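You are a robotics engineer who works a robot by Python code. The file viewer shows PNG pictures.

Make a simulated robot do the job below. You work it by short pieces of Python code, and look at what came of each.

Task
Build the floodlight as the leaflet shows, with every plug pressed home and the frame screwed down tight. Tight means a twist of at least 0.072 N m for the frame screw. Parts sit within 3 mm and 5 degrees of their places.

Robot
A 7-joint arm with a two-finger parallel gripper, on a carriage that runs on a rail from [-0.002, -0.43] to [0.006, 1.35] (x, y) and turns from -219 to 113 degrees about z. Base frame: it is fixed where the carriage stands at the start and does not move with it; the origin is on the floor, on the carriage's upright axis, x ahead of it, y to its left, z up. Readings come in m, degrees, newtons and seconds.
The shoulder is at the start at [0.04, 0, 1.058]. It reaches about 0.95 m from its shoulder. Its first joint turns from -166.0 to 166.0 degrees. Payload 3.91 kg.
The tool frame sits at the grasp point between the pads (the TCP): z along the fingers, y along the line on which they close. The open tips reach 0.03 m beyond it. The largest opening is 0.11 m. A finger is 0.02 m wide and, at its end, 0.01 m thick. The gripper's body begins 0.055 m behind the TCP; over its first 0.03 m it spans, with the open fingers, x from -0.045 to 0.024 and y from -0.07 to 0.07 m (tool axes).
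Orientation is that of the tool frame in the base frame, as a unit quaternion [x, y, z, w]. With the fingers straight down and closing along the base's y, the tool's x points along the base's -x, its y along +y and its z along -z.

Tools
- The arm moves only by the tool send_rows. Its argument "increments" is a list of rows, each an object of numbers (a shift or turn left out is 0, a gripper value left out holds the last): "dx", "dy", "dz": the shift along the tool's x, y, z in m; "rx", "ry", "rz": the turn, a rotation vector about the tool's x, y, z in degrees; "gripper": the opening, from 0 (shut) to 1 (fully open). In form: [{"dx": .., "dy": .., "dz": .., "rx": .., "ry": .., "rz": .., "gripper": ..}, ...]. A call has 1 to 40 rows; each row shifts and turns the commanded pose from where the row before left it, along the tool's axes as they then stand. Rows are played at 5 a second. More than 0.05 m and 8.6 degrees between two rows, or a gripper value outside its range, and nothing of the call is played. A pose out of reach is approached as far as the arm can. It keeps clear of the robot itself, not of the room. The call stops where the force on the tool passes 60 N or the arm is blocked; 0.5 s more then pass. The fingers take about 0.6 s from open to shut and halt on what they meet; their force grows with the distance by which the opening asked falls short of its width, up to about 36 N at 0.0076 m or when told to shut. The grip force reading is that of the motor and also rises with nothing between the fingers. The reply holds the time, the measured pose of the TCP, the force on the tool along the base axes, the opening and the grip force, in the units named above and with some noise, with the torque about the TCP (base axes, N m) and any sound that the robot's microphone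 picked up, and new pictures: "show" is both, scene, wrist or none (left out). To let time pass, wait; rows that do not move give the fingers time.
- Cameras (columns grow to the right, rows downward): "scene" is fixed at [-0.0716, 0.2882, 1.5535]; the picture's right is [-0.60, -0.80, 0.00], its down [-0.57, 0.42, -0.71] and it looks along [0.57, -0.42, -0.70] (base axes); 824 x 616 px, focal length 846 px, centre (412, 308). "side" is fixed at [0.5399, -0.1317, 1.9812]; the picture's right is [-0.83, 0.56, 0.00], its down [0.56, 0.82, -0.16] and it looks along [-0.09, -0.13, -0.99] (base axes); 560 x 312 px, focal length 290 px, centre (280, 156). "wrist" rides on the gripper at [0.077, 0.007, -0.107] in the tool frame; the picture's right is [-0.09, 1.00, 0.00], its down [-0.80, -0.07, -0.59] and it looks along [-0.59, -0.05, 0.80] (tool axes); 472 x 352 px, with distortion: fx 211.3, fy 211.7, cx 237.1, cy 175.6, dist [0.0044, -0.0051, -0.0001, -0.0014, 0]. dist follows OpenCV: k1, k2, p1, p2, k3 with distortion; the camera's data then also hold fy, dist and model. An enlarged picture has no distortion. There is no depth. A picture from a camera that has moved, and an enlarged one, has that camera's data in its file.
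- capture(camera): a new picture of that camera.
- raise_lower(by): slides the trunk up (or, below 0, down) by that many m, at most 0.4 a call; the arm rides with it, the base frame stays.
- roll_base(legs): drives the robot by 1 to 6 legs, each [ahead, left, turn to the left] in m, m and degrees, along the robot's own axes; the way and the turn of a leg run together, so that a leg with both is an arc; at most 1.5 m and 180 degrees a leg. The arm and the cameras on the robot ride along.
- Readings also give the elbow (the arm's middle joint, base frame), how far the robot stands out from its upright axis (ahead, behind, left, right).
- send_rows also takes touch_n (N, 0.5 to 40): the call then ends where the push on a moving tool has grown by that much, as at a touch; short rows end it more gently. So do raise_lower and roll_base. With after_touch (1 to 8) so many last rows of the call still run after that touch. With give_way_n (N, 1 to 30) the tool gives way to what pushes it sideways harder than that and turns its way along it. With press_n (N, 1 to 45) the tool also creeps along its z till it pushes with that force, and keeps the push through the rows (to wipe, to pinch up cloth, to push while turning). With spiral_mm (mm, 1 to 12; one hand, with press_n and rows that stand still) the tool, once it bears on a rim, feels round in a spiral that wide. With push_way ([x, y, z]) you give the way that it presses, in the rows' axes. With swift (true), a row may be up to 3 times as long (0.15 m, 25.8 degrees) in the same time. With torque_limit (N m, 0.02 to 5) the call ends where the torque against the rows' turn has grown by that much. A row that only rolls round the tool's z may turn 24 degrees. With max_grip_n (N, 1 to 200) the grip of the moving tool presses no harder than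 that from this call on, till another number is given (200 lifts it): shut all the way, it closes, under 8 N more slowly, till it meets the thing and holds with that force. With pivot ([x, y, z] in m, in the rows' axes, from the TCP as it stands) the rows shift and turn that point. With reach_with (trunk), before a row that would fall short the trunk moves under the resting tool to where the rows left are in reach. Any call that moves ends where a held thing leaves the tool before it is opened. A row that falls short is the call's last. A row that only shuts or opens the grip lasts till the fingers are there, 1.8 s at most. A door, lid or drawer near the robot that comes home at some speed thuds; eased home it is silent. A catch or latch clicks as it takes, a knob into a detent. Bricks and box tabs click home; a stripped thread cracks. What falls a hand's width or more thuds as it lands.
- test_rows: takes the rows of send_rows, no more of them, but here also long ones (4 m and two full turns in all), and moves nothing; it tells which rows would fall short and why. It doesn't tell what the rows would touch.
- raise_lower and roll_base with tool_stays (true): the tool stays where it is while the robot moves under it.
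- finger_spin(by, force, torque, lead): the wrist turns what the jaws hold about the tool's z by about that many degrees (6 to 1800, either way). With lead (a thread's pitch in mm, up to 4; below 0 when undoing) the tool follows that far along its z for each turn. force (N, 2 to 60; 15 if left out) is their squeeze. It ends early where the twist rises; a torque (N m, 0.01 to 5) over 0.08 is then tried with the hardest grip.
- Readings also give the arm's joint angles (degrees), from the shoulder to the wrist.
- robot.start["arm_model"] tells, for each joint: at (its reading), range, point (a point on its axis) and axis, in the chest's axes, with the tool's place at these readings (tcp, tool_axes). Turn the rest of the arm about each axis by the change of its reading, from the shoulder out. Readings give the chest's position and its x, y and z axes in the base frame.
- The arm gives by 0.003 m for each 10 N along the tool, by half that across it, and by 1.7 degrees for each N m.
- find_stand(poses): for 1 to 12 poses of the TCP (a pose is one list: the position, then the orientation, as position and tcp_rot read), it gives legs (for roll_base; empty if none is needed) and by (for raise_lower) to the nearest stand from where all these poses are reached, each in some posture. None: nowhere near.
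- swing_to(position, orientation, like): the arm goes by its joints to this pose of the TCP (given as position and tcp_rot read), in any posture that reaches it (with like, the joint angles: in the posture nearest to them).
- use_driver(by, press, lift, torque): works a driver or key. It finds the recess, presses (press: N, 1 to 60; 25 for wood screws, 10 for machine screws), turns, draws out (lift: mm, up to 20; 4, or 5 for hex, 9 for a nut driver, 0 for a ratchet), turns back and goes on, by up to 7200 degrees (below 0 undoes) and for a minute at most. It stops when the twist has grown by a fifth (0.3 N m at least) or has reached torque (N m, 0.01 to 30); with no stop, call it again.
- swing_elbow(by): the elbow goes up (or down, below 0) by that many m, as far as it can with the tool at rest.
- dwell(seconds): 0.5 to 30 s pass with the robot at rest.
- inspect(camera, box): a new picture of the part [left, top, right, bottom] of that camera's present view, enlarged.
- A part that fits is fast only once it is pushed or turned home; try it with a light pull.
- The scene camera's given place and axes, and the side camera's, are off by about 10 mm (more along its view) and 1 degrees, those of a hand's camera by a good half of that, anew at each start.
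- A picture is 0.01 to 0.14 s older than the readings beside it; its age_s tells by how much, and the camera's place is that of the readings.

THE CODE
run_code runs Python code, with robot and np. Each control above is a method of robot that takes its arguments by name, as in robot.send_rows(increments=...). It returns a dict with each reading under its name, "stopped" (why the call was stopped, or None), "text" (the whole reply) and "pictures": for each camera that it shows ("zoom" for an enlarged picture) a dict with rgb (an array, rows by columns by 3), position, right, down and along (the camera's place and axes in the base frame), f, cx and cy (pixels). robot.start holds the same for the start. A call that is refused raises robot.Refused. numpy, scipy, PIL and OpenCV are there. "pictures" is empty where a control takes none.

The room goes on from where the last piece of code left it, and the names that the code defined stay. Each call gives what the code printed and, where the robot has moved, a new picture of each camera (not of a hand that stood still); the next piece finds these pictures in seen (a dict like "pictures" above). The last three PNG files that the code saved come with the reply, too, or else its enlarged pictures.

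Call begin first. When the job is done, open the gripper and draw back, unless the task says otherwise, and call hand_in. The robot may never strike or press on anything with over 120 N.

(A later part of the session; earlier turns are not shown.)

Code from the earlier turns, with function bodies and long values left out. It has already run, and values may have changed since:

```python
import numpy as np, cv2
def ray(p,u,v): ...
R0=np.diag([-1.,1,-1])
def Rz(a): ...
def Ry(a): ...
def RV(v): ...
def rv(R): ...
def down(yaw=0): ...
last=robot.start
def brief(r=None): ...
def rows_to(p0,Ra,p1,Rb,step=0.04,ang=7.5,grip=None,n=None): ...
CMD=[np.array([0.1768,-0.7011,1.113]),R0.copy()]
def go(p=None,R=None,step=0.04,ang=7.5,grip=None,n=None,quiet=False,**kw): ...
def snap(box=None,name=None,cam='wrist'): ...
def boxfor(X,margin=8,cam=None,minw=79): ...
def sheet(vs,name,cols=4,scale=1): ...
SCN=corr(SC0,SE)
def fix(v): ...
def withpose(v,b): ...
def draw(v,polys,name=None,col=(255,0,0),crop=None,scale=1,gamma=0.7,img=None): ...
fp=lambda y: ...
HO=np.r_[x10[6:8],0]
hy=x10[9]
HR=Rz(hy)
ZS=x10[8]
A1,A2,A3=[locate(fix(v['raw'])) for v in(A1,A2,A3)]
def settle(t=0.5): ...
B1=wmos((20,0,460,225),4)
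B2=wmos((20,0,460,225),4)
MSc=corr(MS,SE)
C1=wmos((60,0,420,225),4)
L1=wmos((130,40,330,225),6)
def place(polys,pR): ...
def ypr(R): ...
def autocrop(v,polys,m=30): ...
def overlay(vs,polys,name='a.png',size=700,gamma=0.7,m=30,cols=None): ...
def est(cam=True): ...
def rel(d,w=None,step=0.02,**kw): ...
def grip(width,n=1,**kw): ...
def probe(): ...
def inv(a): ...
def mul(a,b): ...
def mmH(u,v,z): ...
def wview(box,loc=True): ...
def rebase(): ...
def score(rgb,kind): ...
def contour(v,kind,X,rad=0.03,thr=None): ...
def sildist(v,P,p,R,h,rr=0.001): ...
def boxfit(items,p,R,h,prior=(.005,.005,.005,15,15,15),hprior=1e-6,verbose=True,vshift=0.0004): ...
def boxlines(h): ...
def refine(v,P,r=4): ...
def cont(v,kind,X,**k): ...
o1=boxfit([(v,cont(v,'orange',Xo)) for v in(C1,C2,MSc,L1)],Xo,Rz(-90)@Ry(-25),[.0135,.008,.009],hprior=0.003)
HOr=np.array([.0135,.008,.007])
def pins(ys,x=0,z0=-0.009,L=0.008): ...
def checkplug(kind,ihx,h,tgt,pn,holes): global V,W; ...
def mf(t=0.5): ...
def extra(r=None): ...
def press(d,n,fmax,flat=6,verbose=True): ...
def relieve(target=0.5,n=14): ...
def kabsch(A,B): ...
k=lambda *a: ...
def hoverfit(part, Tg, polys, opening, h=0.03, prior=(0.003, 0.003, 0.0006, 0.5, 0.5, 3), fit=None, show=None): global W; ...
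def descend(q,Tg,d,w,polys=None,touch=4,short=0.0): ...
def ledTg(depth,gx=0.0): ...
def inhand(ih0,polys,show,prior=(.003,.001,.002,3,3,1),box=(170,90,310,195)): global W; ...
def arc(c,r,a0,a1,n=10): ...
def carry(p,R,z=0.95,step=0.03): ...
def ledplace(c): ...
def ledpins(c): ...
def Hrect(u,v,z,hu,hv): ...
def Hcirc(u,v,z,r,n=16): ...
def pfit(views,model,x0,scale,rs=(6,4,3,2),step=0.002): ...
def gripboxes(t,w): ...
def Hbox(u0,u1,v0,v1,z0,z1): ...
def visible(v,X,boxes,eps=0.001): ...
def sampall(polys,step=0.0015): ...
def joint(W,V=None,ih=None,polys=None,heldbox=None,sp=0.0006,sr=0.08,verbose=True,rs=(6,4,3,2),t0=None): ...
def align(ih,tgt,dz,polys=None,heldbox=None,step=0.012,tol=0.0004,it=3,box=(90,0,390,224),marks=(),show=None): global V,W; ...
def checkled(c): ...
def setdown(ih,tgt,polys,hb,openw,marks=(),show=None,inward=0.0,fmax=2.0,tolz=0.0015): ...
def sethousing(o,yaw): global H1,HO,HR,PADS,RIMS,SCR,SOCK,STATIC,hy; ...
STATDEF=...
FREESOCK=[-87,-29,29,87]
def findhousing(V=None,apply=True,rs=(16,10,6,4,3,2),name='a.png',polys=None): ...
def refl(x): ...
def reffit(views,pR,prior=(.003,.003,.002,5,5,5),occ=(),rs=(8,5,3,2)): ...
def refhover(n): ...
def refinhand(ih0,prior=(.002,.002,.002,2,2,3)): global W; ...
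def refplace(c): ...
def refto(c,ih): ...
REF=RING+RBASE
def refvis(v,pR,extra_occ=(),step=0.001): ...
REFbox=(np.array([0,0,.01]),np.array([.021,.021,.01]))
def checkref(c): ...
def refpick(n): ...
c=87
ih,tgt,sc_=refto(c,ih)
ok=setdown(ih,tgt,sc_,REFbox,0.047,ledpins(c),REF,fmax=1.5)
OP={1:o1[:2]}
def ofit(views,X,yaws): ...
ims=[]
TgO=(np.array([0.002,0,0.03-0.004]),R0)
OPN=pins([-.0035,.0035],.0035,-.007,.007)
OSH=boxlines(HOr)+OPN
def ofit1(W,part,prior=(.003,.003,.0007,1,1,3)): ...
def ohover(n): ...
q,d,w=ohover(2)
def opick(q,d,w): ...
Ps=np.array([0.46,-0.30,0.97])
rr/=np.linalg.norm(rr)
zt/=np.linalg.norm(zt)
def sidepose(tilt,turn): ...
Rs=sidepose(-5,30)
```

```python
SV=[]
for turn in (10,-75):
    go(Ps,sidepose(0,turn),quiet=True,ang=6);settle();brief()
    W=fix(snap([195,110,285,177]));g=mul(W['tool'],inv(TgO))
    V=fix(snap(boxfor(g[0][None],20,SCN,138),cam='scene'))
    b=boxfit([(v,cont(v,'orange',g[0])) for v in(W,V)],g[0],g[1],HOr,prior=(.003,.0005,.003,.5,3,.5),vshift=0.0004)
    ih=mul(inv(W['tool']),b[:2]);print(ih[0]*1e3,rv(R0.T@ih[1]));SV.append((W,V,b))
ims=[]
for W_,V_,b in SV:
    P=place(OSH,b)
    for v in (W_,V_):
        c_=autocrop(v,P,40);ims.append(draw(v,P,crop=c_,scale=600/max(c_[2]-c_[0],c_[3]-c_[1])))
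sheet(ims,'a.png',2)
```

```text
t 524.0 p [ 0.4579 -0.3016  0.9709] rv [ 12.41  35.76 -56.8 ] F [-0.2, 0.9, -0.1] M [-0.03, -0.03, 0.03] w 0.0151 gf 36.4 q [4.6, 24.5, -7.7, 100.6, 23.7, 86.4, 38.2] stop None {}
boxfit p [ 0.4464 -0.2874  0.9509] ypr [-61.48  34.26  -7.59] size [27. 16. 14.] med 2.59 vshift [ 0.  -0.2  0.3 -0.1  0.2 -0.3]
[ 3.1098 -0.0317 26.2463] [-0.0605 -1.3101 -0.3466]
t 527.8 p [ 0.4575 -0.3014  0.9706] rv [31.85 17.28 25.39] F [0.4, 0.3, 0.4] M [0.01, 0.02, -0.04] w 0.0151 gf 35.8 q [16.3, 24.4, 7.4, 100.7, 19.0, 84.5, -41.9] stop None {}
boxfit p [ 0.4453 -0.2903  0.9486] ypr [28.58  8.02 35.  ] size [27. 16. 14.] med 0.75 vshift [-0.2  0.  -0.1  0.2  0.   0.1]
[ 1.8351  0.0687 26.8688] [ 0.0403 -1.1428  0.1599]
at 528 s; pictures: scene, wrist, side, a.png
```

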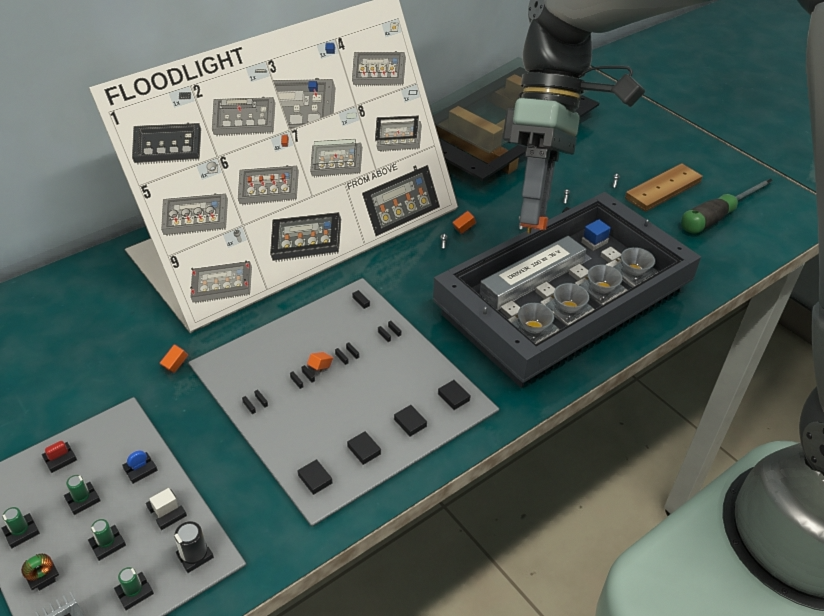

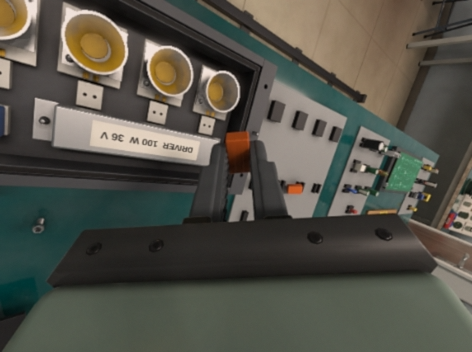

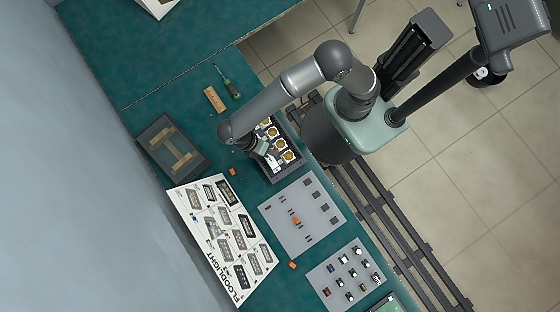

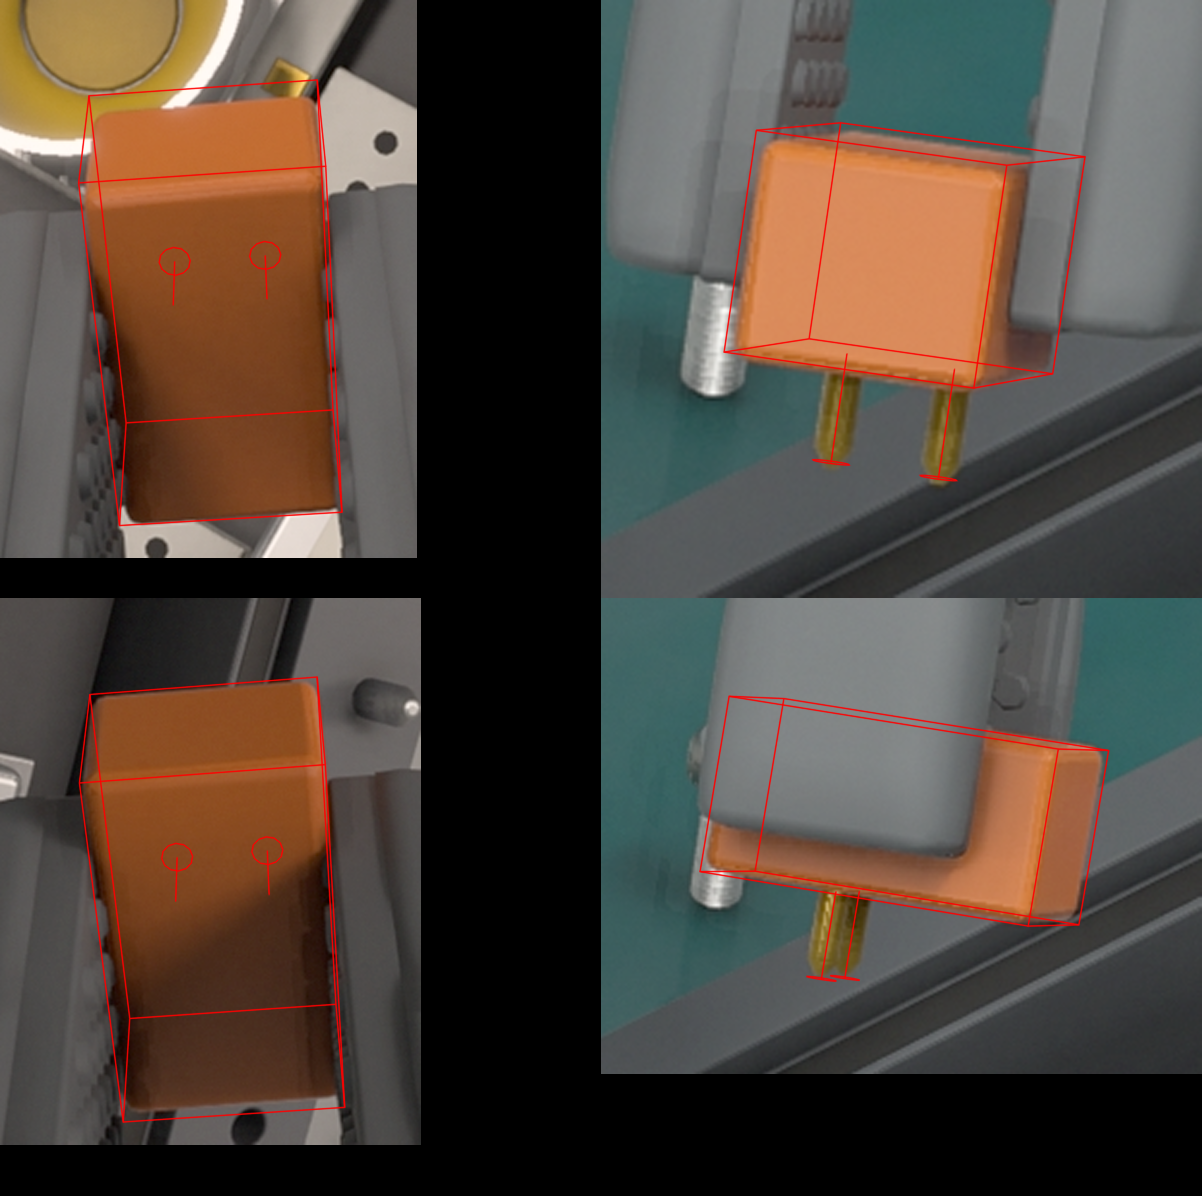

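```python
Obox=(np.zeros(3),HOr)
def ocont(v,g,t):
    P=cont(v,'orange',g[0],rad=0.022)
    o=np.array(v['position']);D=np.array([ray(v,*u)[1] for u in P]);X=o+D*((g[0]-o)@v['along']/(D@v['along']))[:,None]
    return P
def oinhand(ih0):
    global W,V
    settle();Wh=joint(fix(snap([20,0,330,231])),None,ih0,None,Obox)
    W=withpose(fix(snap([195,110,285,177])),Wh['tool']);g=mul(W['tool'],ih0)
    V=fix(snap(boxfor(g[0][None],20,SCN,138),cam='scene'))
    b=boxfit([(v,cont(v,'orange',g[0],rad=0.022)) for v in(W,V)],g[0],g[1],HOr,prior=(.003,.0003,.003,.4,3,.4),vshift=0.00015)
    ih=mul(inv(W['tool']),b[:2]);print('in hand',ih[0]*1e3,rv(R0.T@ih[1]))
    overlay([W,V],place(OSH,b),size=600,m=40);return ih
ih=oinhand(ih)
def oplace(c): return (mmH(-3.5,c,ZS+0.007),HR)
def oto(c,ih):
    tgt=oplace(c);t=mul(tgt,inv(ih))
    carry(t[0],t[1],z=0.95,step=0.025);go(t[0]+[0,0,0.035],step=0.02,quiet=True)
    mk=[mmH(0,c-3.5,ZS)[None],mmH(0,c+3.5,ZS)[None]]
    g=align(ih,tgt,0.028,None,Obox,tol=0.001,it=1,marks=mk,show=OSH)
    press([0,0,-0.0062],3,2,3,verbose=False)
    g=align(ih,tgt,0.009,None,Obox,tol=0.0004,it=4,marks=mk,show=OSH)
    return tgt,mk
c=-87;tgt,mk=oto(c,ih)
```

```text
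joint n 724 None med 0.16 dev [0.5  0.18 0.61] [ 0.02 -0.01 -0.01]
boxfit p [ 0.4454 -0.29    0.9489] ypr [28.5   7.94 34.99] size [27. 16. 14.] med 0.73 vshift [ 0.1  0.   0.  -0.1 -0.  -0. ]
in hand [ 1.994   0.0583 27.2743] [ 0.0273 -1.2603  0.1507]
  joint n 489 None med 0.18 dev [-0.04 -0.02  0.52] [0.   0.01 0.  ]
  part off mm [-3.19 -0.23  6.67] deg [-0.14 -0.09 -0.13]
  joint n 455 None med 0.12 dev [0.3  0.01 0.5 ] [ 0.01  0.   -0.02]
  part off mm [-0.3  -0.51  0.74] deg [-0.15 -0.02 -0.11]
  joint n 382 None med 0.09 dev [0.49 0.03 0.66] [0.01 0.   0.  ]
  part off mm [ 0.05 -0.86  2.08] deg [-0.15 -0.02 -0.1 ]
  joint n 377 None med 0.14 dev [0.21 0.61 0.71] [0.02 0.01 0.03]
  part off mm [ 0.62 -0.08  0.  ] deg [-0.16 -0.05 -0.14]
  joint n 385 None med 0.08 dev [-0.    0.24  0.54] [0.01 0.   0.01]
  part off mm [-0.18  0.58  0.08] deg [-0.16 -0.01 -0.11]
  joint n 384 None med 0.09 dev [-0.02  0.24  0.53] [0.01 0.   0.01]
  part off mm [-0.17  0.58  0.07] deg [-0.16 -0.01 -0.11]
  joint n 375 None med 0.11 dev [-0.1   0.38  0.33] [0.01 0.01 0.02]
  part off mm [ 0.05 -0.85 -0.93] deg [-0.17 -0.07 -0.12]
at 540 s; pictures: scene, wrist, side, a.png, b.png
```

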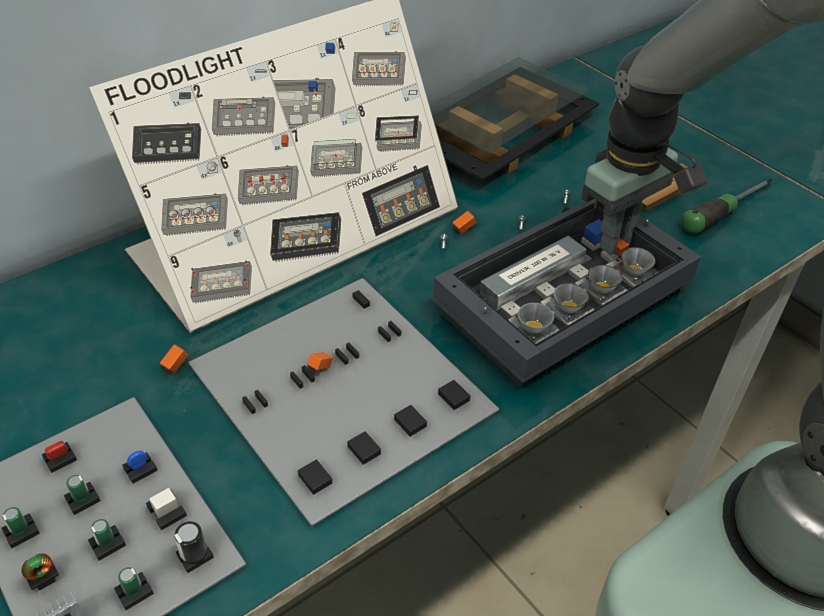

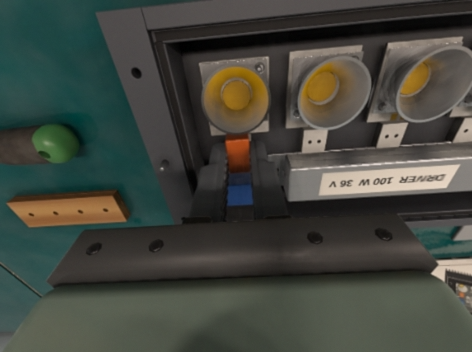

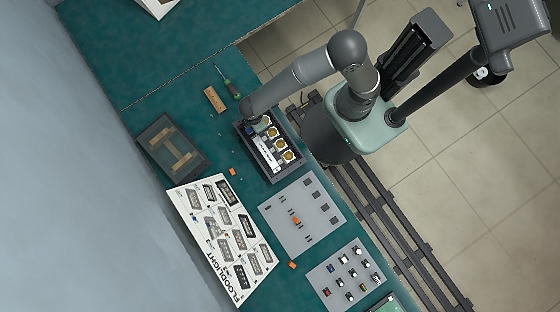

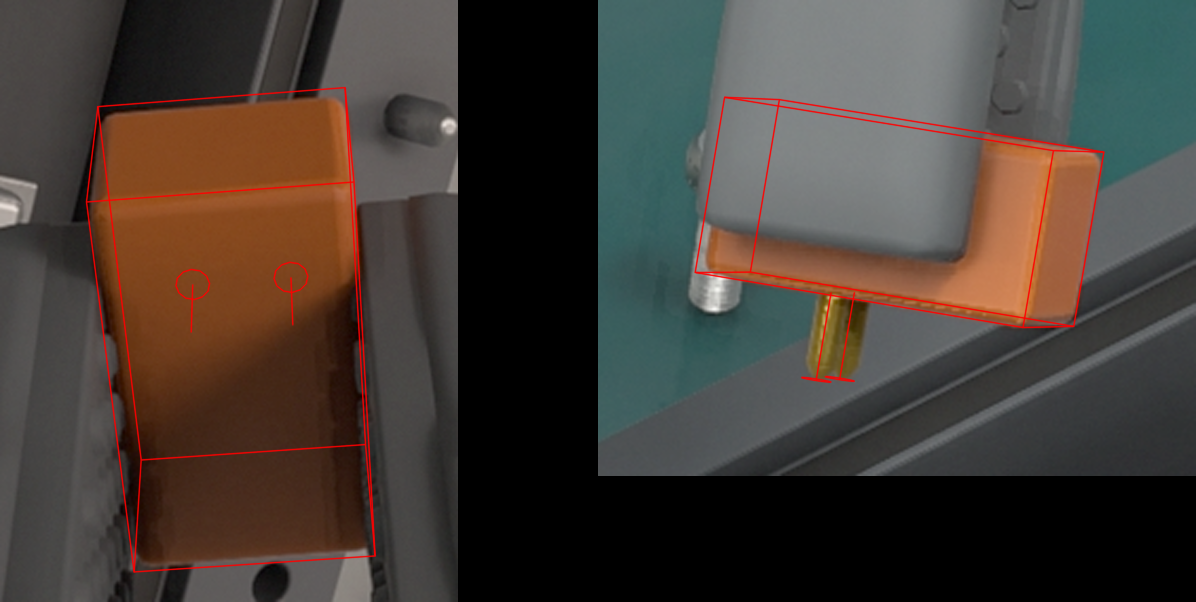

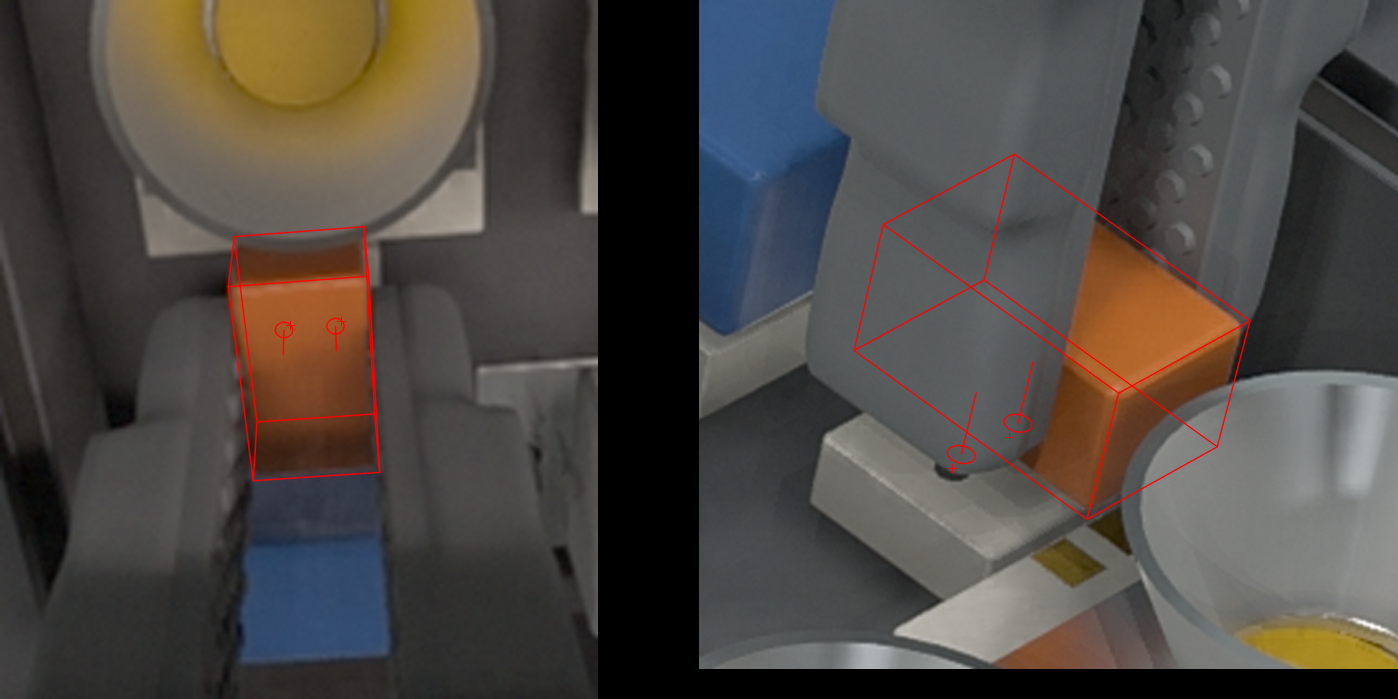

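```python
def fine(ih,tgt,dz,hb,tol=0.0005,n=7,box=(90,0,390,224)):
    global W
    for i in range(n):
        settle();W=joint(fix(snap(list(box))),None,ih,None,hb,verbose=False);g=mul(W['tool'],ih);e=tgt[0]+[0,0,dz]-g[0]
        print('  off',(-e*1e3).round(2))
        if np.abs(e[:2]).max()<tol: return True
        e=np.where(np.abs(e)<tol*0.7,0,e)*0.6;e[2]=max(e[2],0);rel(e,quiet=True)
    return False
def oinsert(ih,tgt,mk):
    f=press([0,0,-0.001],6,3.0,3)
    g=align(ih,tgt,0,None,Obox,it=0,marks=mk,show=OSH)
    if g[0][2]-tgt[0][2]>0.0062: print('pins not in');return False
    f=press([0,0,-0.001],14,18,5)
    g=align(ih,tgt,0,None,Obox,it=0,marks=mk,show=OSH)
    return abs(g[0][2]-tgt[0][2])<0.001
fine(ih,tgt,0.0085,Obox)
print(oinsert(ih,tgt,mk))
```

```text
off [ 0.05 -0.81 -0.43]
  off [ 0.04 -0.82 -0.43]
  off [ 0.34 -0.38 -0.01]
0 [ 432.6 -436.7  877.3] [-1.3 -0.1  0.2] [-0.02, 0.08, -0.02] 
1 [ 432.4 -436.5  876.5] [-0.2 -0.1  1.1] [0.0, 0.02, -0.02] 
2 [ 432.7 -435.8  876.1] [-1.4 -0.9  1.2] [-0.04, 0.11, 0.03] 
3 [ 433.  -436.   875.3] [-2.6 -0.   2.3] [0.03, 0.1, 0.02] 
4 [ 432.7 -436.   874.5] [-1.5 -0.6  4.6] [-0.01, 0.07, 0.01] 
  joint n 370 None med 0.11 dev [-0.06  0.27  1.  ] [0.02 0.01 0.02]
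  part off mm [-0.09  0.5   5.39] deg [-0.2   0.01 -0.1 ]
0 [ 433.  -436.   874.3] [-2.6  0.5  6.4] [0.02, 0.14, 0.01] 
1 [ 432.7 -436.1  874. ] [-3.1 -1.9  6.5] [-0.1, 0.1, 0.0] 
2 [ 432.6 -435.4  873.5] [-3.1 -2.2  7.3] [-0.1, 0.13, 0.01] 
3 [ 432.2 -435.6  872.9] [-2.7 -0.2  9.7] [0.02, 0.07, 0.01] 
4 [ 432.8 -436.2  871. ] [-2.2 -0.2  8.2] [0.0, 0.06, -0.03] 
5 [ 432.3 -435.8  870.1] [-2.6 -0.1  7.7] [-0.01, 0.11, 0.05] ['heard: snap']
6 [ 432.5 -436.   869.2] [-2.6 -0.1  7.7] [-0.04, 0.09, -0.02] 
7 [ 432.2 -436.4  869.4] [-4.1  1.2 11. ] [0.05, 0.14, 0.02] 
8 [ 432.  -436.2  868.9] [-4.5  1.2 13.3] [0.09, 0.16, -0.02] 
9 [ 431.7 -436.3  868.8] [-3.2  0.3 15.6] [0.0, 0.12, 0.02] 
10 [ 431.8 -435.9  868.8] [-3.2 -0.  18.3] [0.02, 0.12, -0.04] 
  joint n 338 None med 0.11 dev [0.37 0.25 1.03] [ 0.01  0.   -0.  ]
  part off mm [-0.11  0.29 -0.51] deg [-0.16 -0.02 -0.06]
True
at 558 s; pictures: scene, wrist, side, b.png
```

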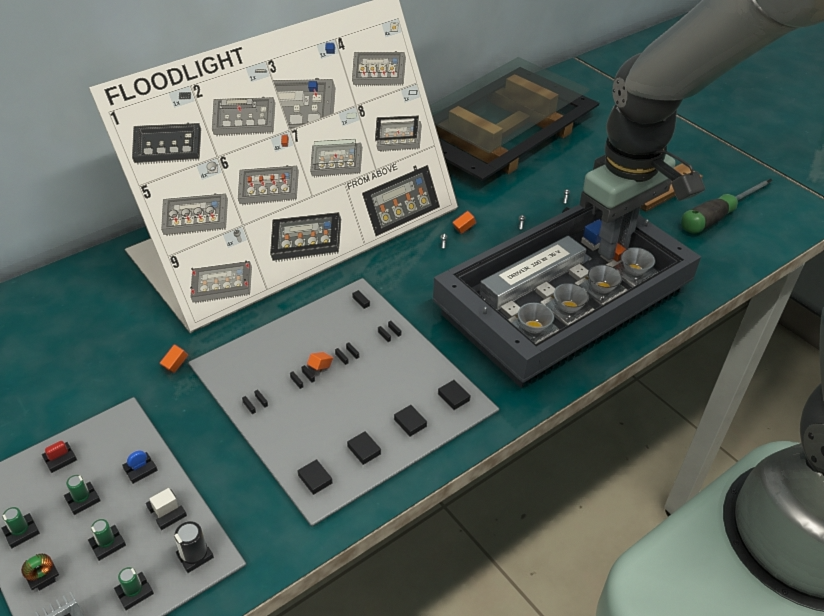

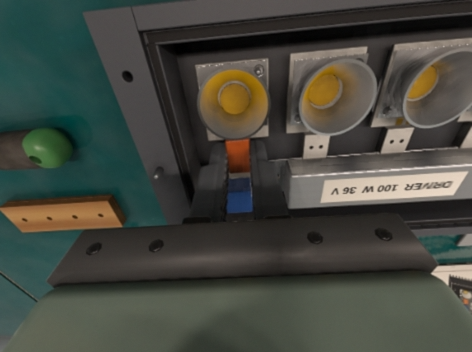

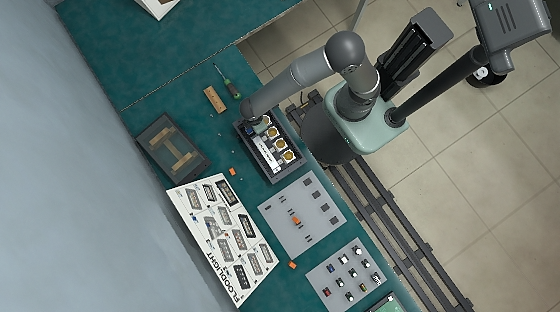

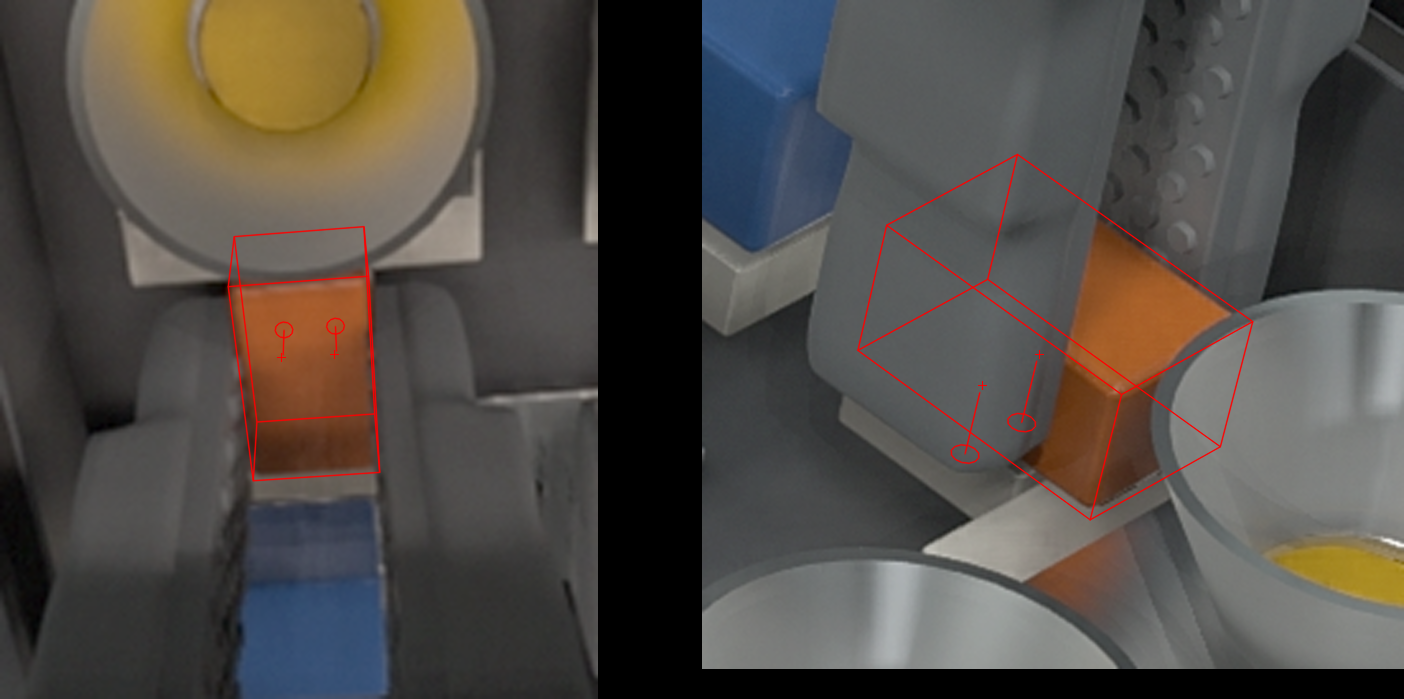

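```python
def ofinish(c):
    global FREESOCK
    f=mf();rel([f[0]/6500,f[1]/6500,0],quiet=True)
    relieve(-1.5)
    rel([0,0,-0.001],quiet=True);print(mf())
    grip(0.022,2);rel([0,0,0.05],step=0.008,quiet=True);rebase()
    FREESOCK=[k for k in FREESOCK if k!=c];STATDEF.append((-17,10,c-8,c+8,.836,.850));sethousing(HO,hy)
    V=fix(snap(boxfor(oplace(c)[0][None],25,SCN,138),cam='scene'))
    overlay([V],place(boxlines(HOr),oplace(c)),'c.png',size=500,m=60)
ofinish(c)
q,d,w=ohover(1)
```

```text
relieved [ 3.7  0.8 -3.1] [ 432.4 -436.   870.3]
[ 3.37  0.82 -0.41]
t 564.1 p [ 0.4316 -0.4371  0.8701] rv [-0.11  1.03 -0.69] F [-0.3, 0.7, -0.8] M [0.01, 0.02, -0.03] w 0.0218 gf 0.0 q [15.7, 19.0, -4.0, 121.3, 1.3, 40.7, -19.8] stop None {}
every row is in reach
t 574.5 p [ 0.618 -0.326  0.86 ] rv [-18.14 -16.59 -94.09] F [-0.5, 0.3, 0.3] M [-0.02, 0.05, -0.01] w 0.0239 gf 0.0 q [-20.2, 43.9, -23.5, 86.0, -6.8, 55.9, 101.7] stop None {}
   its 0 err mm [-0.1 -0.9 -0.6] deg [ 0.11  0.04 -0.07] cmd off [ 0.  0. -0.]
boxfit p [ 0.6174 -0.3426  0.8121] ypr [-96.45 -21.86   0.08] size [27. 16. 14.] med 0.36 vshift [ 0. -0.  0.]
part [ 0.6174 -0.3426  0.8121] [-96.45 -21.86   0.08] to go (tool axes) mm [ 0.2  0.1 23.9] deg [ 0.01 -0.11 -1.05]
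at 574 s; pictures: scene, wrist, side, c.png, a.png
```

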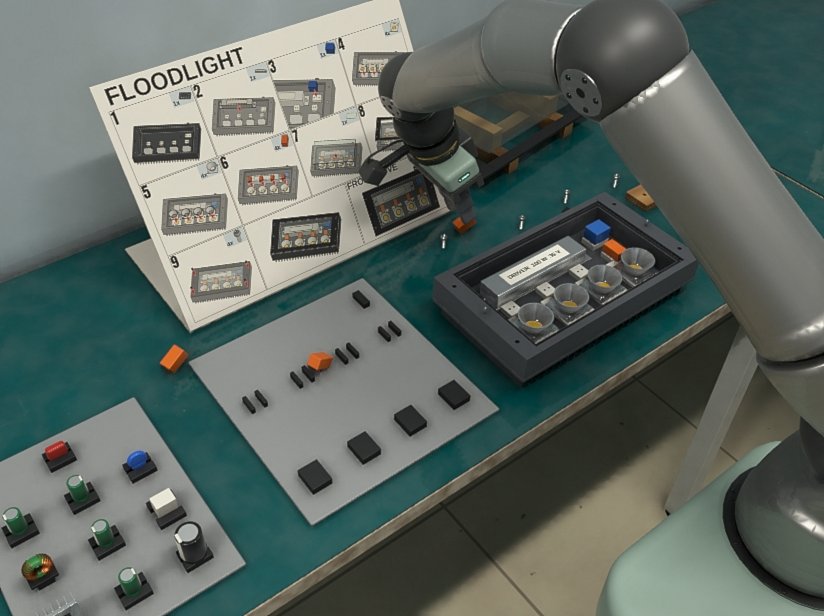

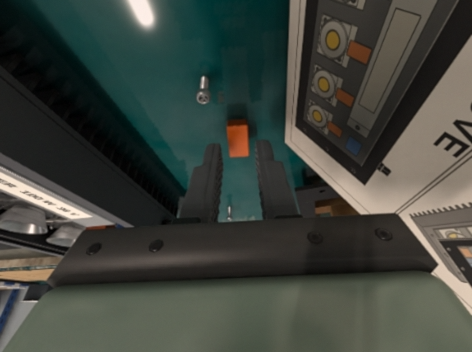

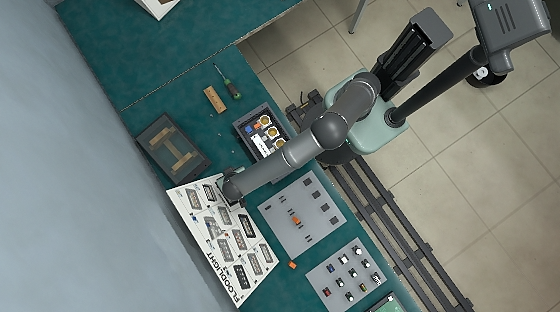

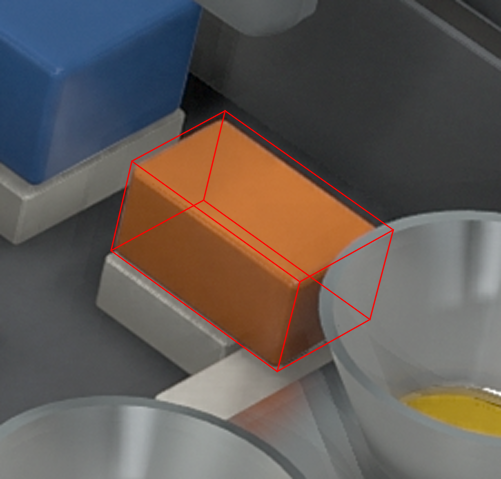

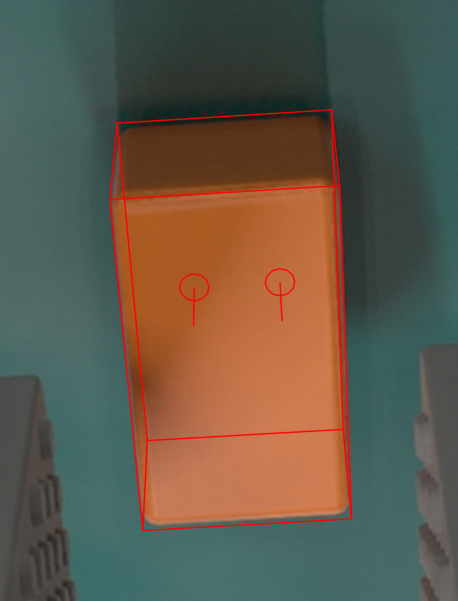

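```python
def omeasure():
    go(np.r_[CMD[0][:2],max(CMD[0][2],0.97)],quiet=True)
    go(Ps,down(0),quiet=True,step=0.03);go(Ps,sidepose(0,-75),quiet=True,ang=6)
    return oinhand(inv(TgO))
def oto(c,ih):
    tgt=oplace(c);t=mul(tgt,inv(ih))
    carry(t[0],t[1],z=0.95,step=0.025);go(t[0]+[0,0,0.035],step=0.02,quiet=True)
    mk=[mmH(0,c-3.5,ZS)[None],mmH(0,c+3.5,ZS)[None]]
    g=align(ih,tgt,0.028,None,Obox,tol=0.001,it=1,marks=mk,show=OSH)
    fine(ih,tgt,0.028,Obox,tol=0.0008,n=3)
    W_=joint(fix(snap([90,0,390,224])),None,ih,None,Obox,verbose=False);dz=mul(W_['tool'],ih)[0][2]-tgt[0][2]-0.009
    f=press([0,0,-dz/4],4,2,3,verbose=False);assert f[2]<2
    fine(ih,tgt,0.009,Obox)
    g=align(ih,tgt,0.009,None,Obox,it=0,marks=mk,show=OSH)
    return tgt,mk
opick(q,d,w);ih=omeasure()
c=-29;tgt,mk=oto(c,ih)
```

```text
t 576.4 p [ 0.6181 -0.3348  0.8364] rv [-18.46 -16.25 -95.15] F [0.5, -0.4, 0.5] M [0.02, -0.01, 0.03] w 0.0239 gf 0.0 q [-19.5, 45.7, -23.5, 86.7, -6.2, 53.6, 102.3] stop None {}
   err mm [ 0.  -0.8 -1.4] deg [ 0.19  0.25 -0.12]
[-0.11, 0.42, 0.05]
left (tool axes) mm [-0.7  0.3  0.6]
t 578.1 p [ 0.6174 -0.3337  0.8357] rv [-18.46 -16.25 -95.15] F [0.6, 0.1, 0.4] M [-0.01, -0.02, 0.0] w 0.0151 gf 14.1 q [-19.5, 45.8, -23.5, 86.7, -6.2, 53.5, 102.3] stop None {}
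t 578.4 p [ 0.6174 -0.3337  0.8357] rv [-18.46 -16.25 -95.15] F [1.0, -0.3, -1.2] M [0.0, 0.01, -0.02] w 0.0149 gf 35.7 q [-19.5, 45.8, -23.5, 86.7, -6.2, 53.5, 102.3] stop None {}
  joint n 711 None med 0.16 dev [-0.21  0.38 -0.09] [ 0.03  0.01 -0.02]
boxfit p [ 0.4486 -0.2887  0.9476] ypr [28.77  7.88 35.64] size [27. 16. 14.] med 0.68 vshift [ 0.1  0.1  0.  -0.1 -0.  -0. ]
in hand [ 1.2166  0.0854 26.4344] [ 0.0184 -0.9056  0.0769]
  joint n 421 None med 0.19 dev [-0.34  0.19 -0.27] [ 0.    0.02 -0.02]
  part off mm [-0.44  0.05  5.67] deg [ 0.52 -0.04  0.03]
  joint n 385 None med 0.17 dev [-0.48  0.24 -0.35] [ 0.01  0.01 -0.03]
  part off mm [-0.19  0.18 -0.82] deg [0.1  0.36 0.04]
  off [-0.18  0.17 -0.79]
  off [ 0.24 -0.75  1.29]
  off [0.85 0.11 1.35]
  off [-0.56 -0.11  1.29]
  off [-0.55 -0.1   1.28]
  off [-0.33  0.3   0.52]
  joint n 264 None med 0.12 dev [-0.25  0.34  0.18] [0.01 0.   0.  ]
  part off mm [-0.31  0.31  0.52] deg [-0.16 -0.02 -0.01]
at 601 s; pictures: scene, wrist, side, a.png, b.png
```

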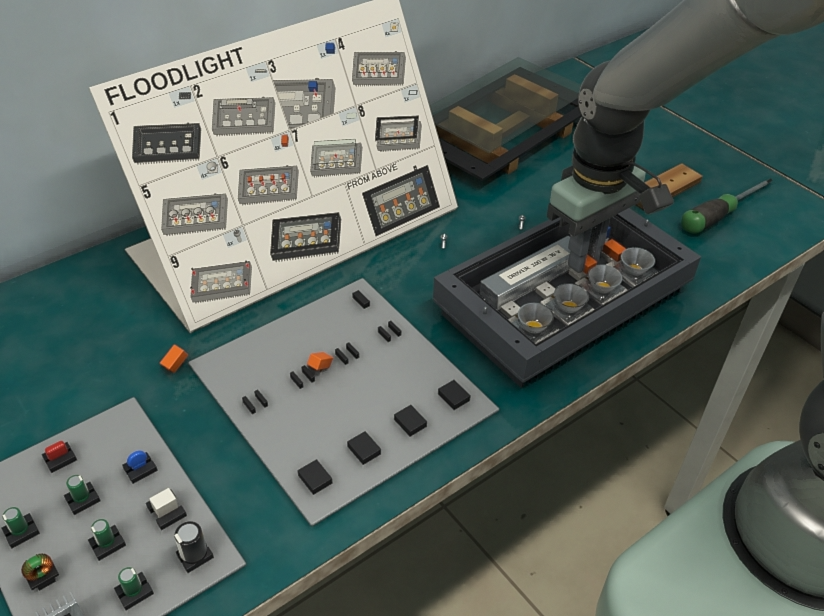

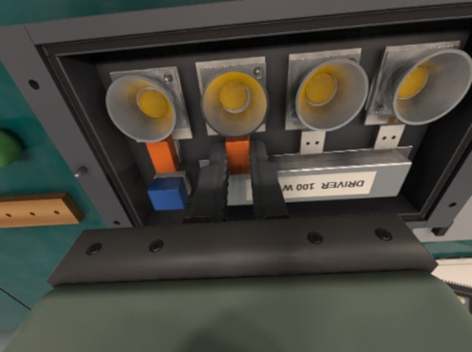

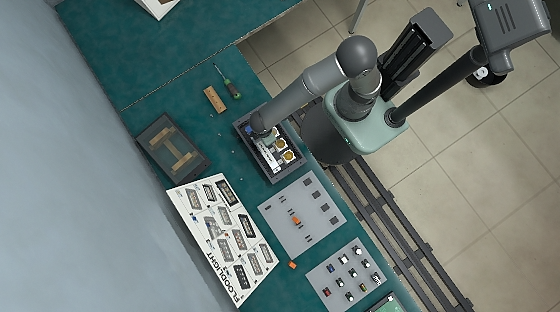

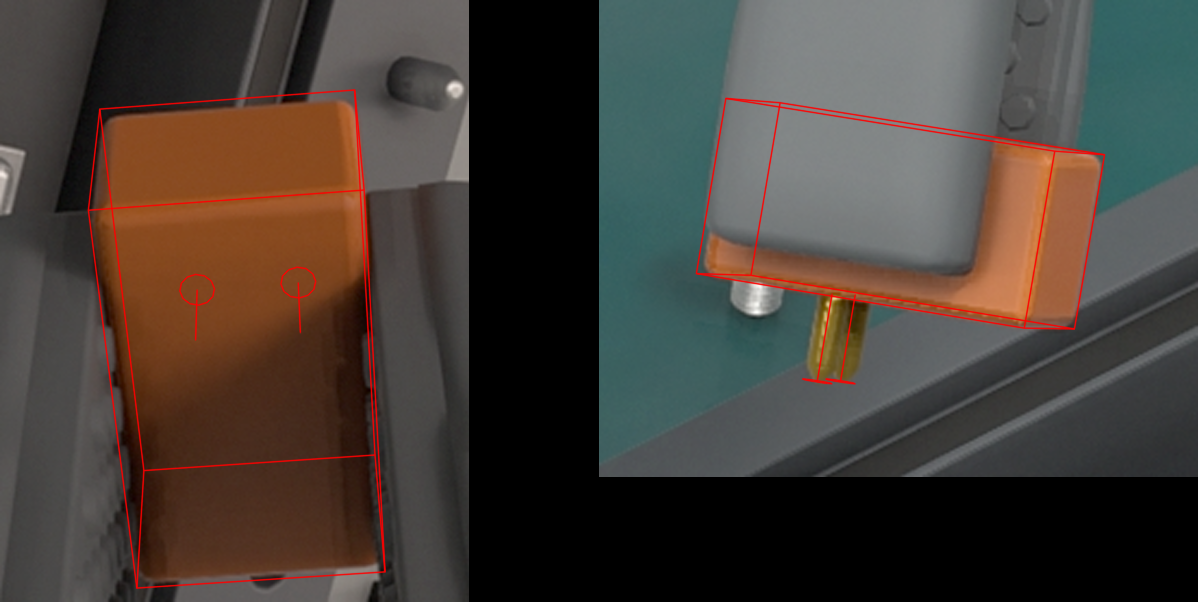

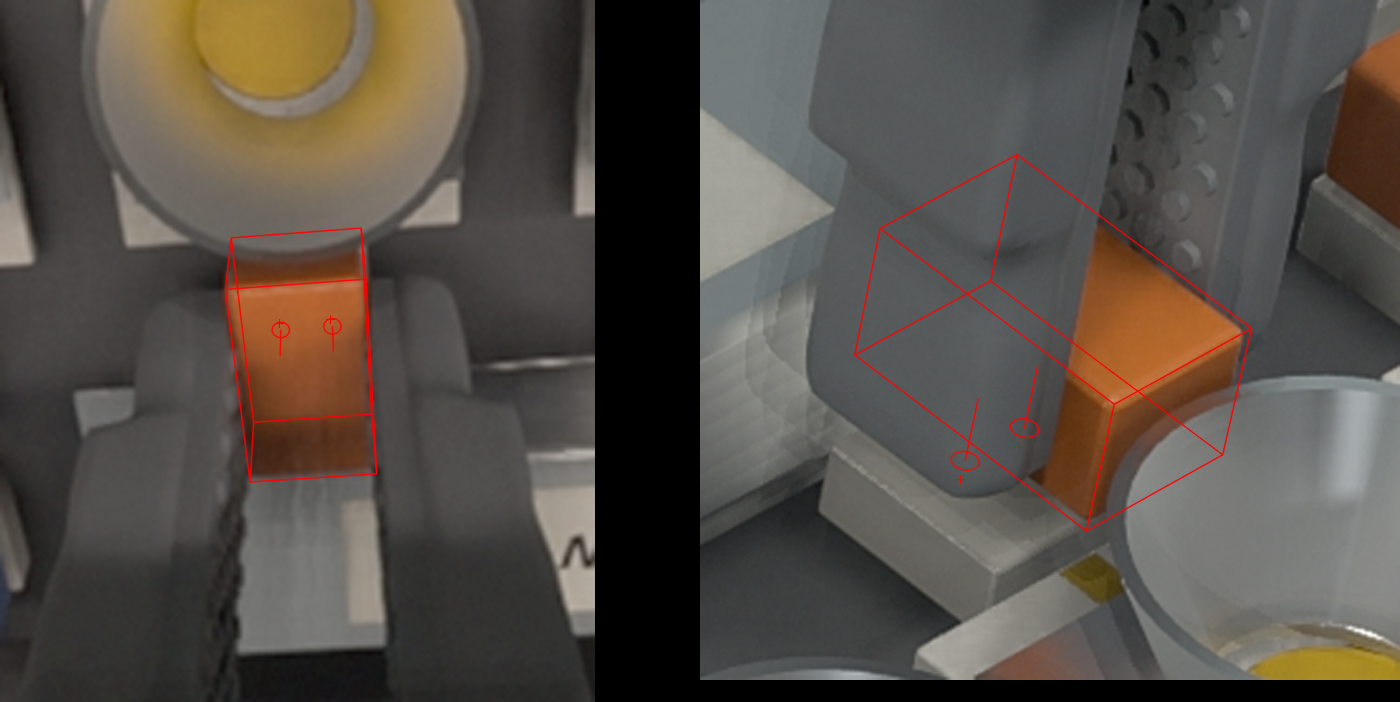

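```python
ok=oinsert(ih,tgt,mk);print(ok)
if ok:
    ofinish(c)
    q,d,w=ohover(3)
```

```text
0 [ 432.3 -377.7  878.6] [ 0.   0.2 -0.1] [0.01, -0.02, 0.01] 
1 [ 432.2 -378.1  877.3] [ 0.5 -0.   0.8] [-0.01, -0.04, -0.02] 
2 [ 432.5 -378.2  876.6] [0.2 0.7 1.1] [-0.03, -0.04, -0.01] 
3 [ 432.6 -378.1  876. ] [ 0.2 -0.3  1.8] [0.02, 0.02, 0.0] 
4 [ 433.  -378.3  875.3] [ 0.4 -0.1  3.8] [0.0, -0.02, 0.0] 
  joint n 244 None med 0.13 dev [-1.01  0.34 -0.01] [0.01 0.   0.02]
  part off mm [-0.03  0.36  5.63] deg [-0.15 -0.02 -0.03]
0 [ 433.2 -378.4  875.2] [-0.4 -0.   4.8] [0.0, -0.01, 0.01] 
1 [ 433.2 -378.4  875.2] [ 0.  -0.4  4.6] [0.0, 0.03, 0.0] 
2 [ 432.4 -378.2  874.1] [-0.4 -0.3  6.4] [0.01, -0.01, -0.01] 
3 [ 432.4 -378.   873.3] [-1.  -0.4  9. ] [0.0, 0.02, 0.02] 
4 [ 432.4 -378.   872.7] [-1.   0.   9.3] [0.01, 0.03, -0.01] 
5 [ 432.5 -377.9  872.7] [-0.9  0.2  9.3] [0.01, 0.03, 0.02] 
6 [ 432.1 -378.   870.2] [-1.2 -0.1  8. ] [-0.02, 0.0, -0.03] ['heard: snap']
7 [ 432.6 -378.1  869.2] [-1.   0.2  8.8] [0.04, 0.08, -0.02] 
8 [ 432.6 -378.1  869.2] [-1.5  0.3 11. ] [0.0, 0.05, 0.0] 
9 [ 432.  -378.4  867.7] [-1.7  0.3 13.5] [0.03, 0.06, 0.01] 
10 [ 431.9 -378.2  867.7] [-2.4  0.5 16.6] [0.01, 0.07, -0.03] 
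11 [ 432.1 -378.3  867.7] [-2.5  0.8 18.4] [0.02, 0.1, -0.01] 
  joint n 213 None med 0.17 dev [-0.09  0.19  0.85] [ 0.01 -0.01  0.  ]
  part off mm [-0.04  0.3  -0.62] deg [-0.13 -0.09 -0.02]
True
relieved [ 2.4 -1.9 -2.8] [ 432.5 -377.4  869.5]
[ 1.93 -1.64  2.69]
t 623.1 p [ 0.4322 -0.3785  0.8686] rv [-0.11  1.26 -0.57] F [0.1, -1.0, 0.1] M [0.01, 0.01, 0.05] w 0.0217 gf 0.0 q [4.8, 17.7, -7.3, 124.0, 3.1, 39.7, -13.7] stop None {}
every row is in reach
t 634.8 p [ 0.5222 -0.0672  0.8586] rv [ 22.17  30.26 -71.11] F [-0.6, 0.0, -0.8] M [-0.01, 0.04, 0.03] w 0.0237 gf 0.0 q [-7.8, 36.8, 6.8, 100.2, 39.8, 53.1, 59.6] stop None {}
   its 1 err mm [-0.7 -0.1  0.2] deg [-0.11  0.27  0.06] cmd off [-0.9  1.2 -0.2]
boxfit p [ 0.5145 -0.0372  0.8183] ypr [-72.79  35.14   0.97] size [27. 16. 14.] med 0.25 vshift [ 0. -0.  0.]
part [ 0.5145 -0.0372  0.8183] [-72.79  35.14   0.97] to go (tool axes) mm [ 0.4  0.8 25. ] deg [ 0.49 -0.97  0.09]
at 635 s; pictures: scene, wrist, side, b.png, c.png, a.png
```

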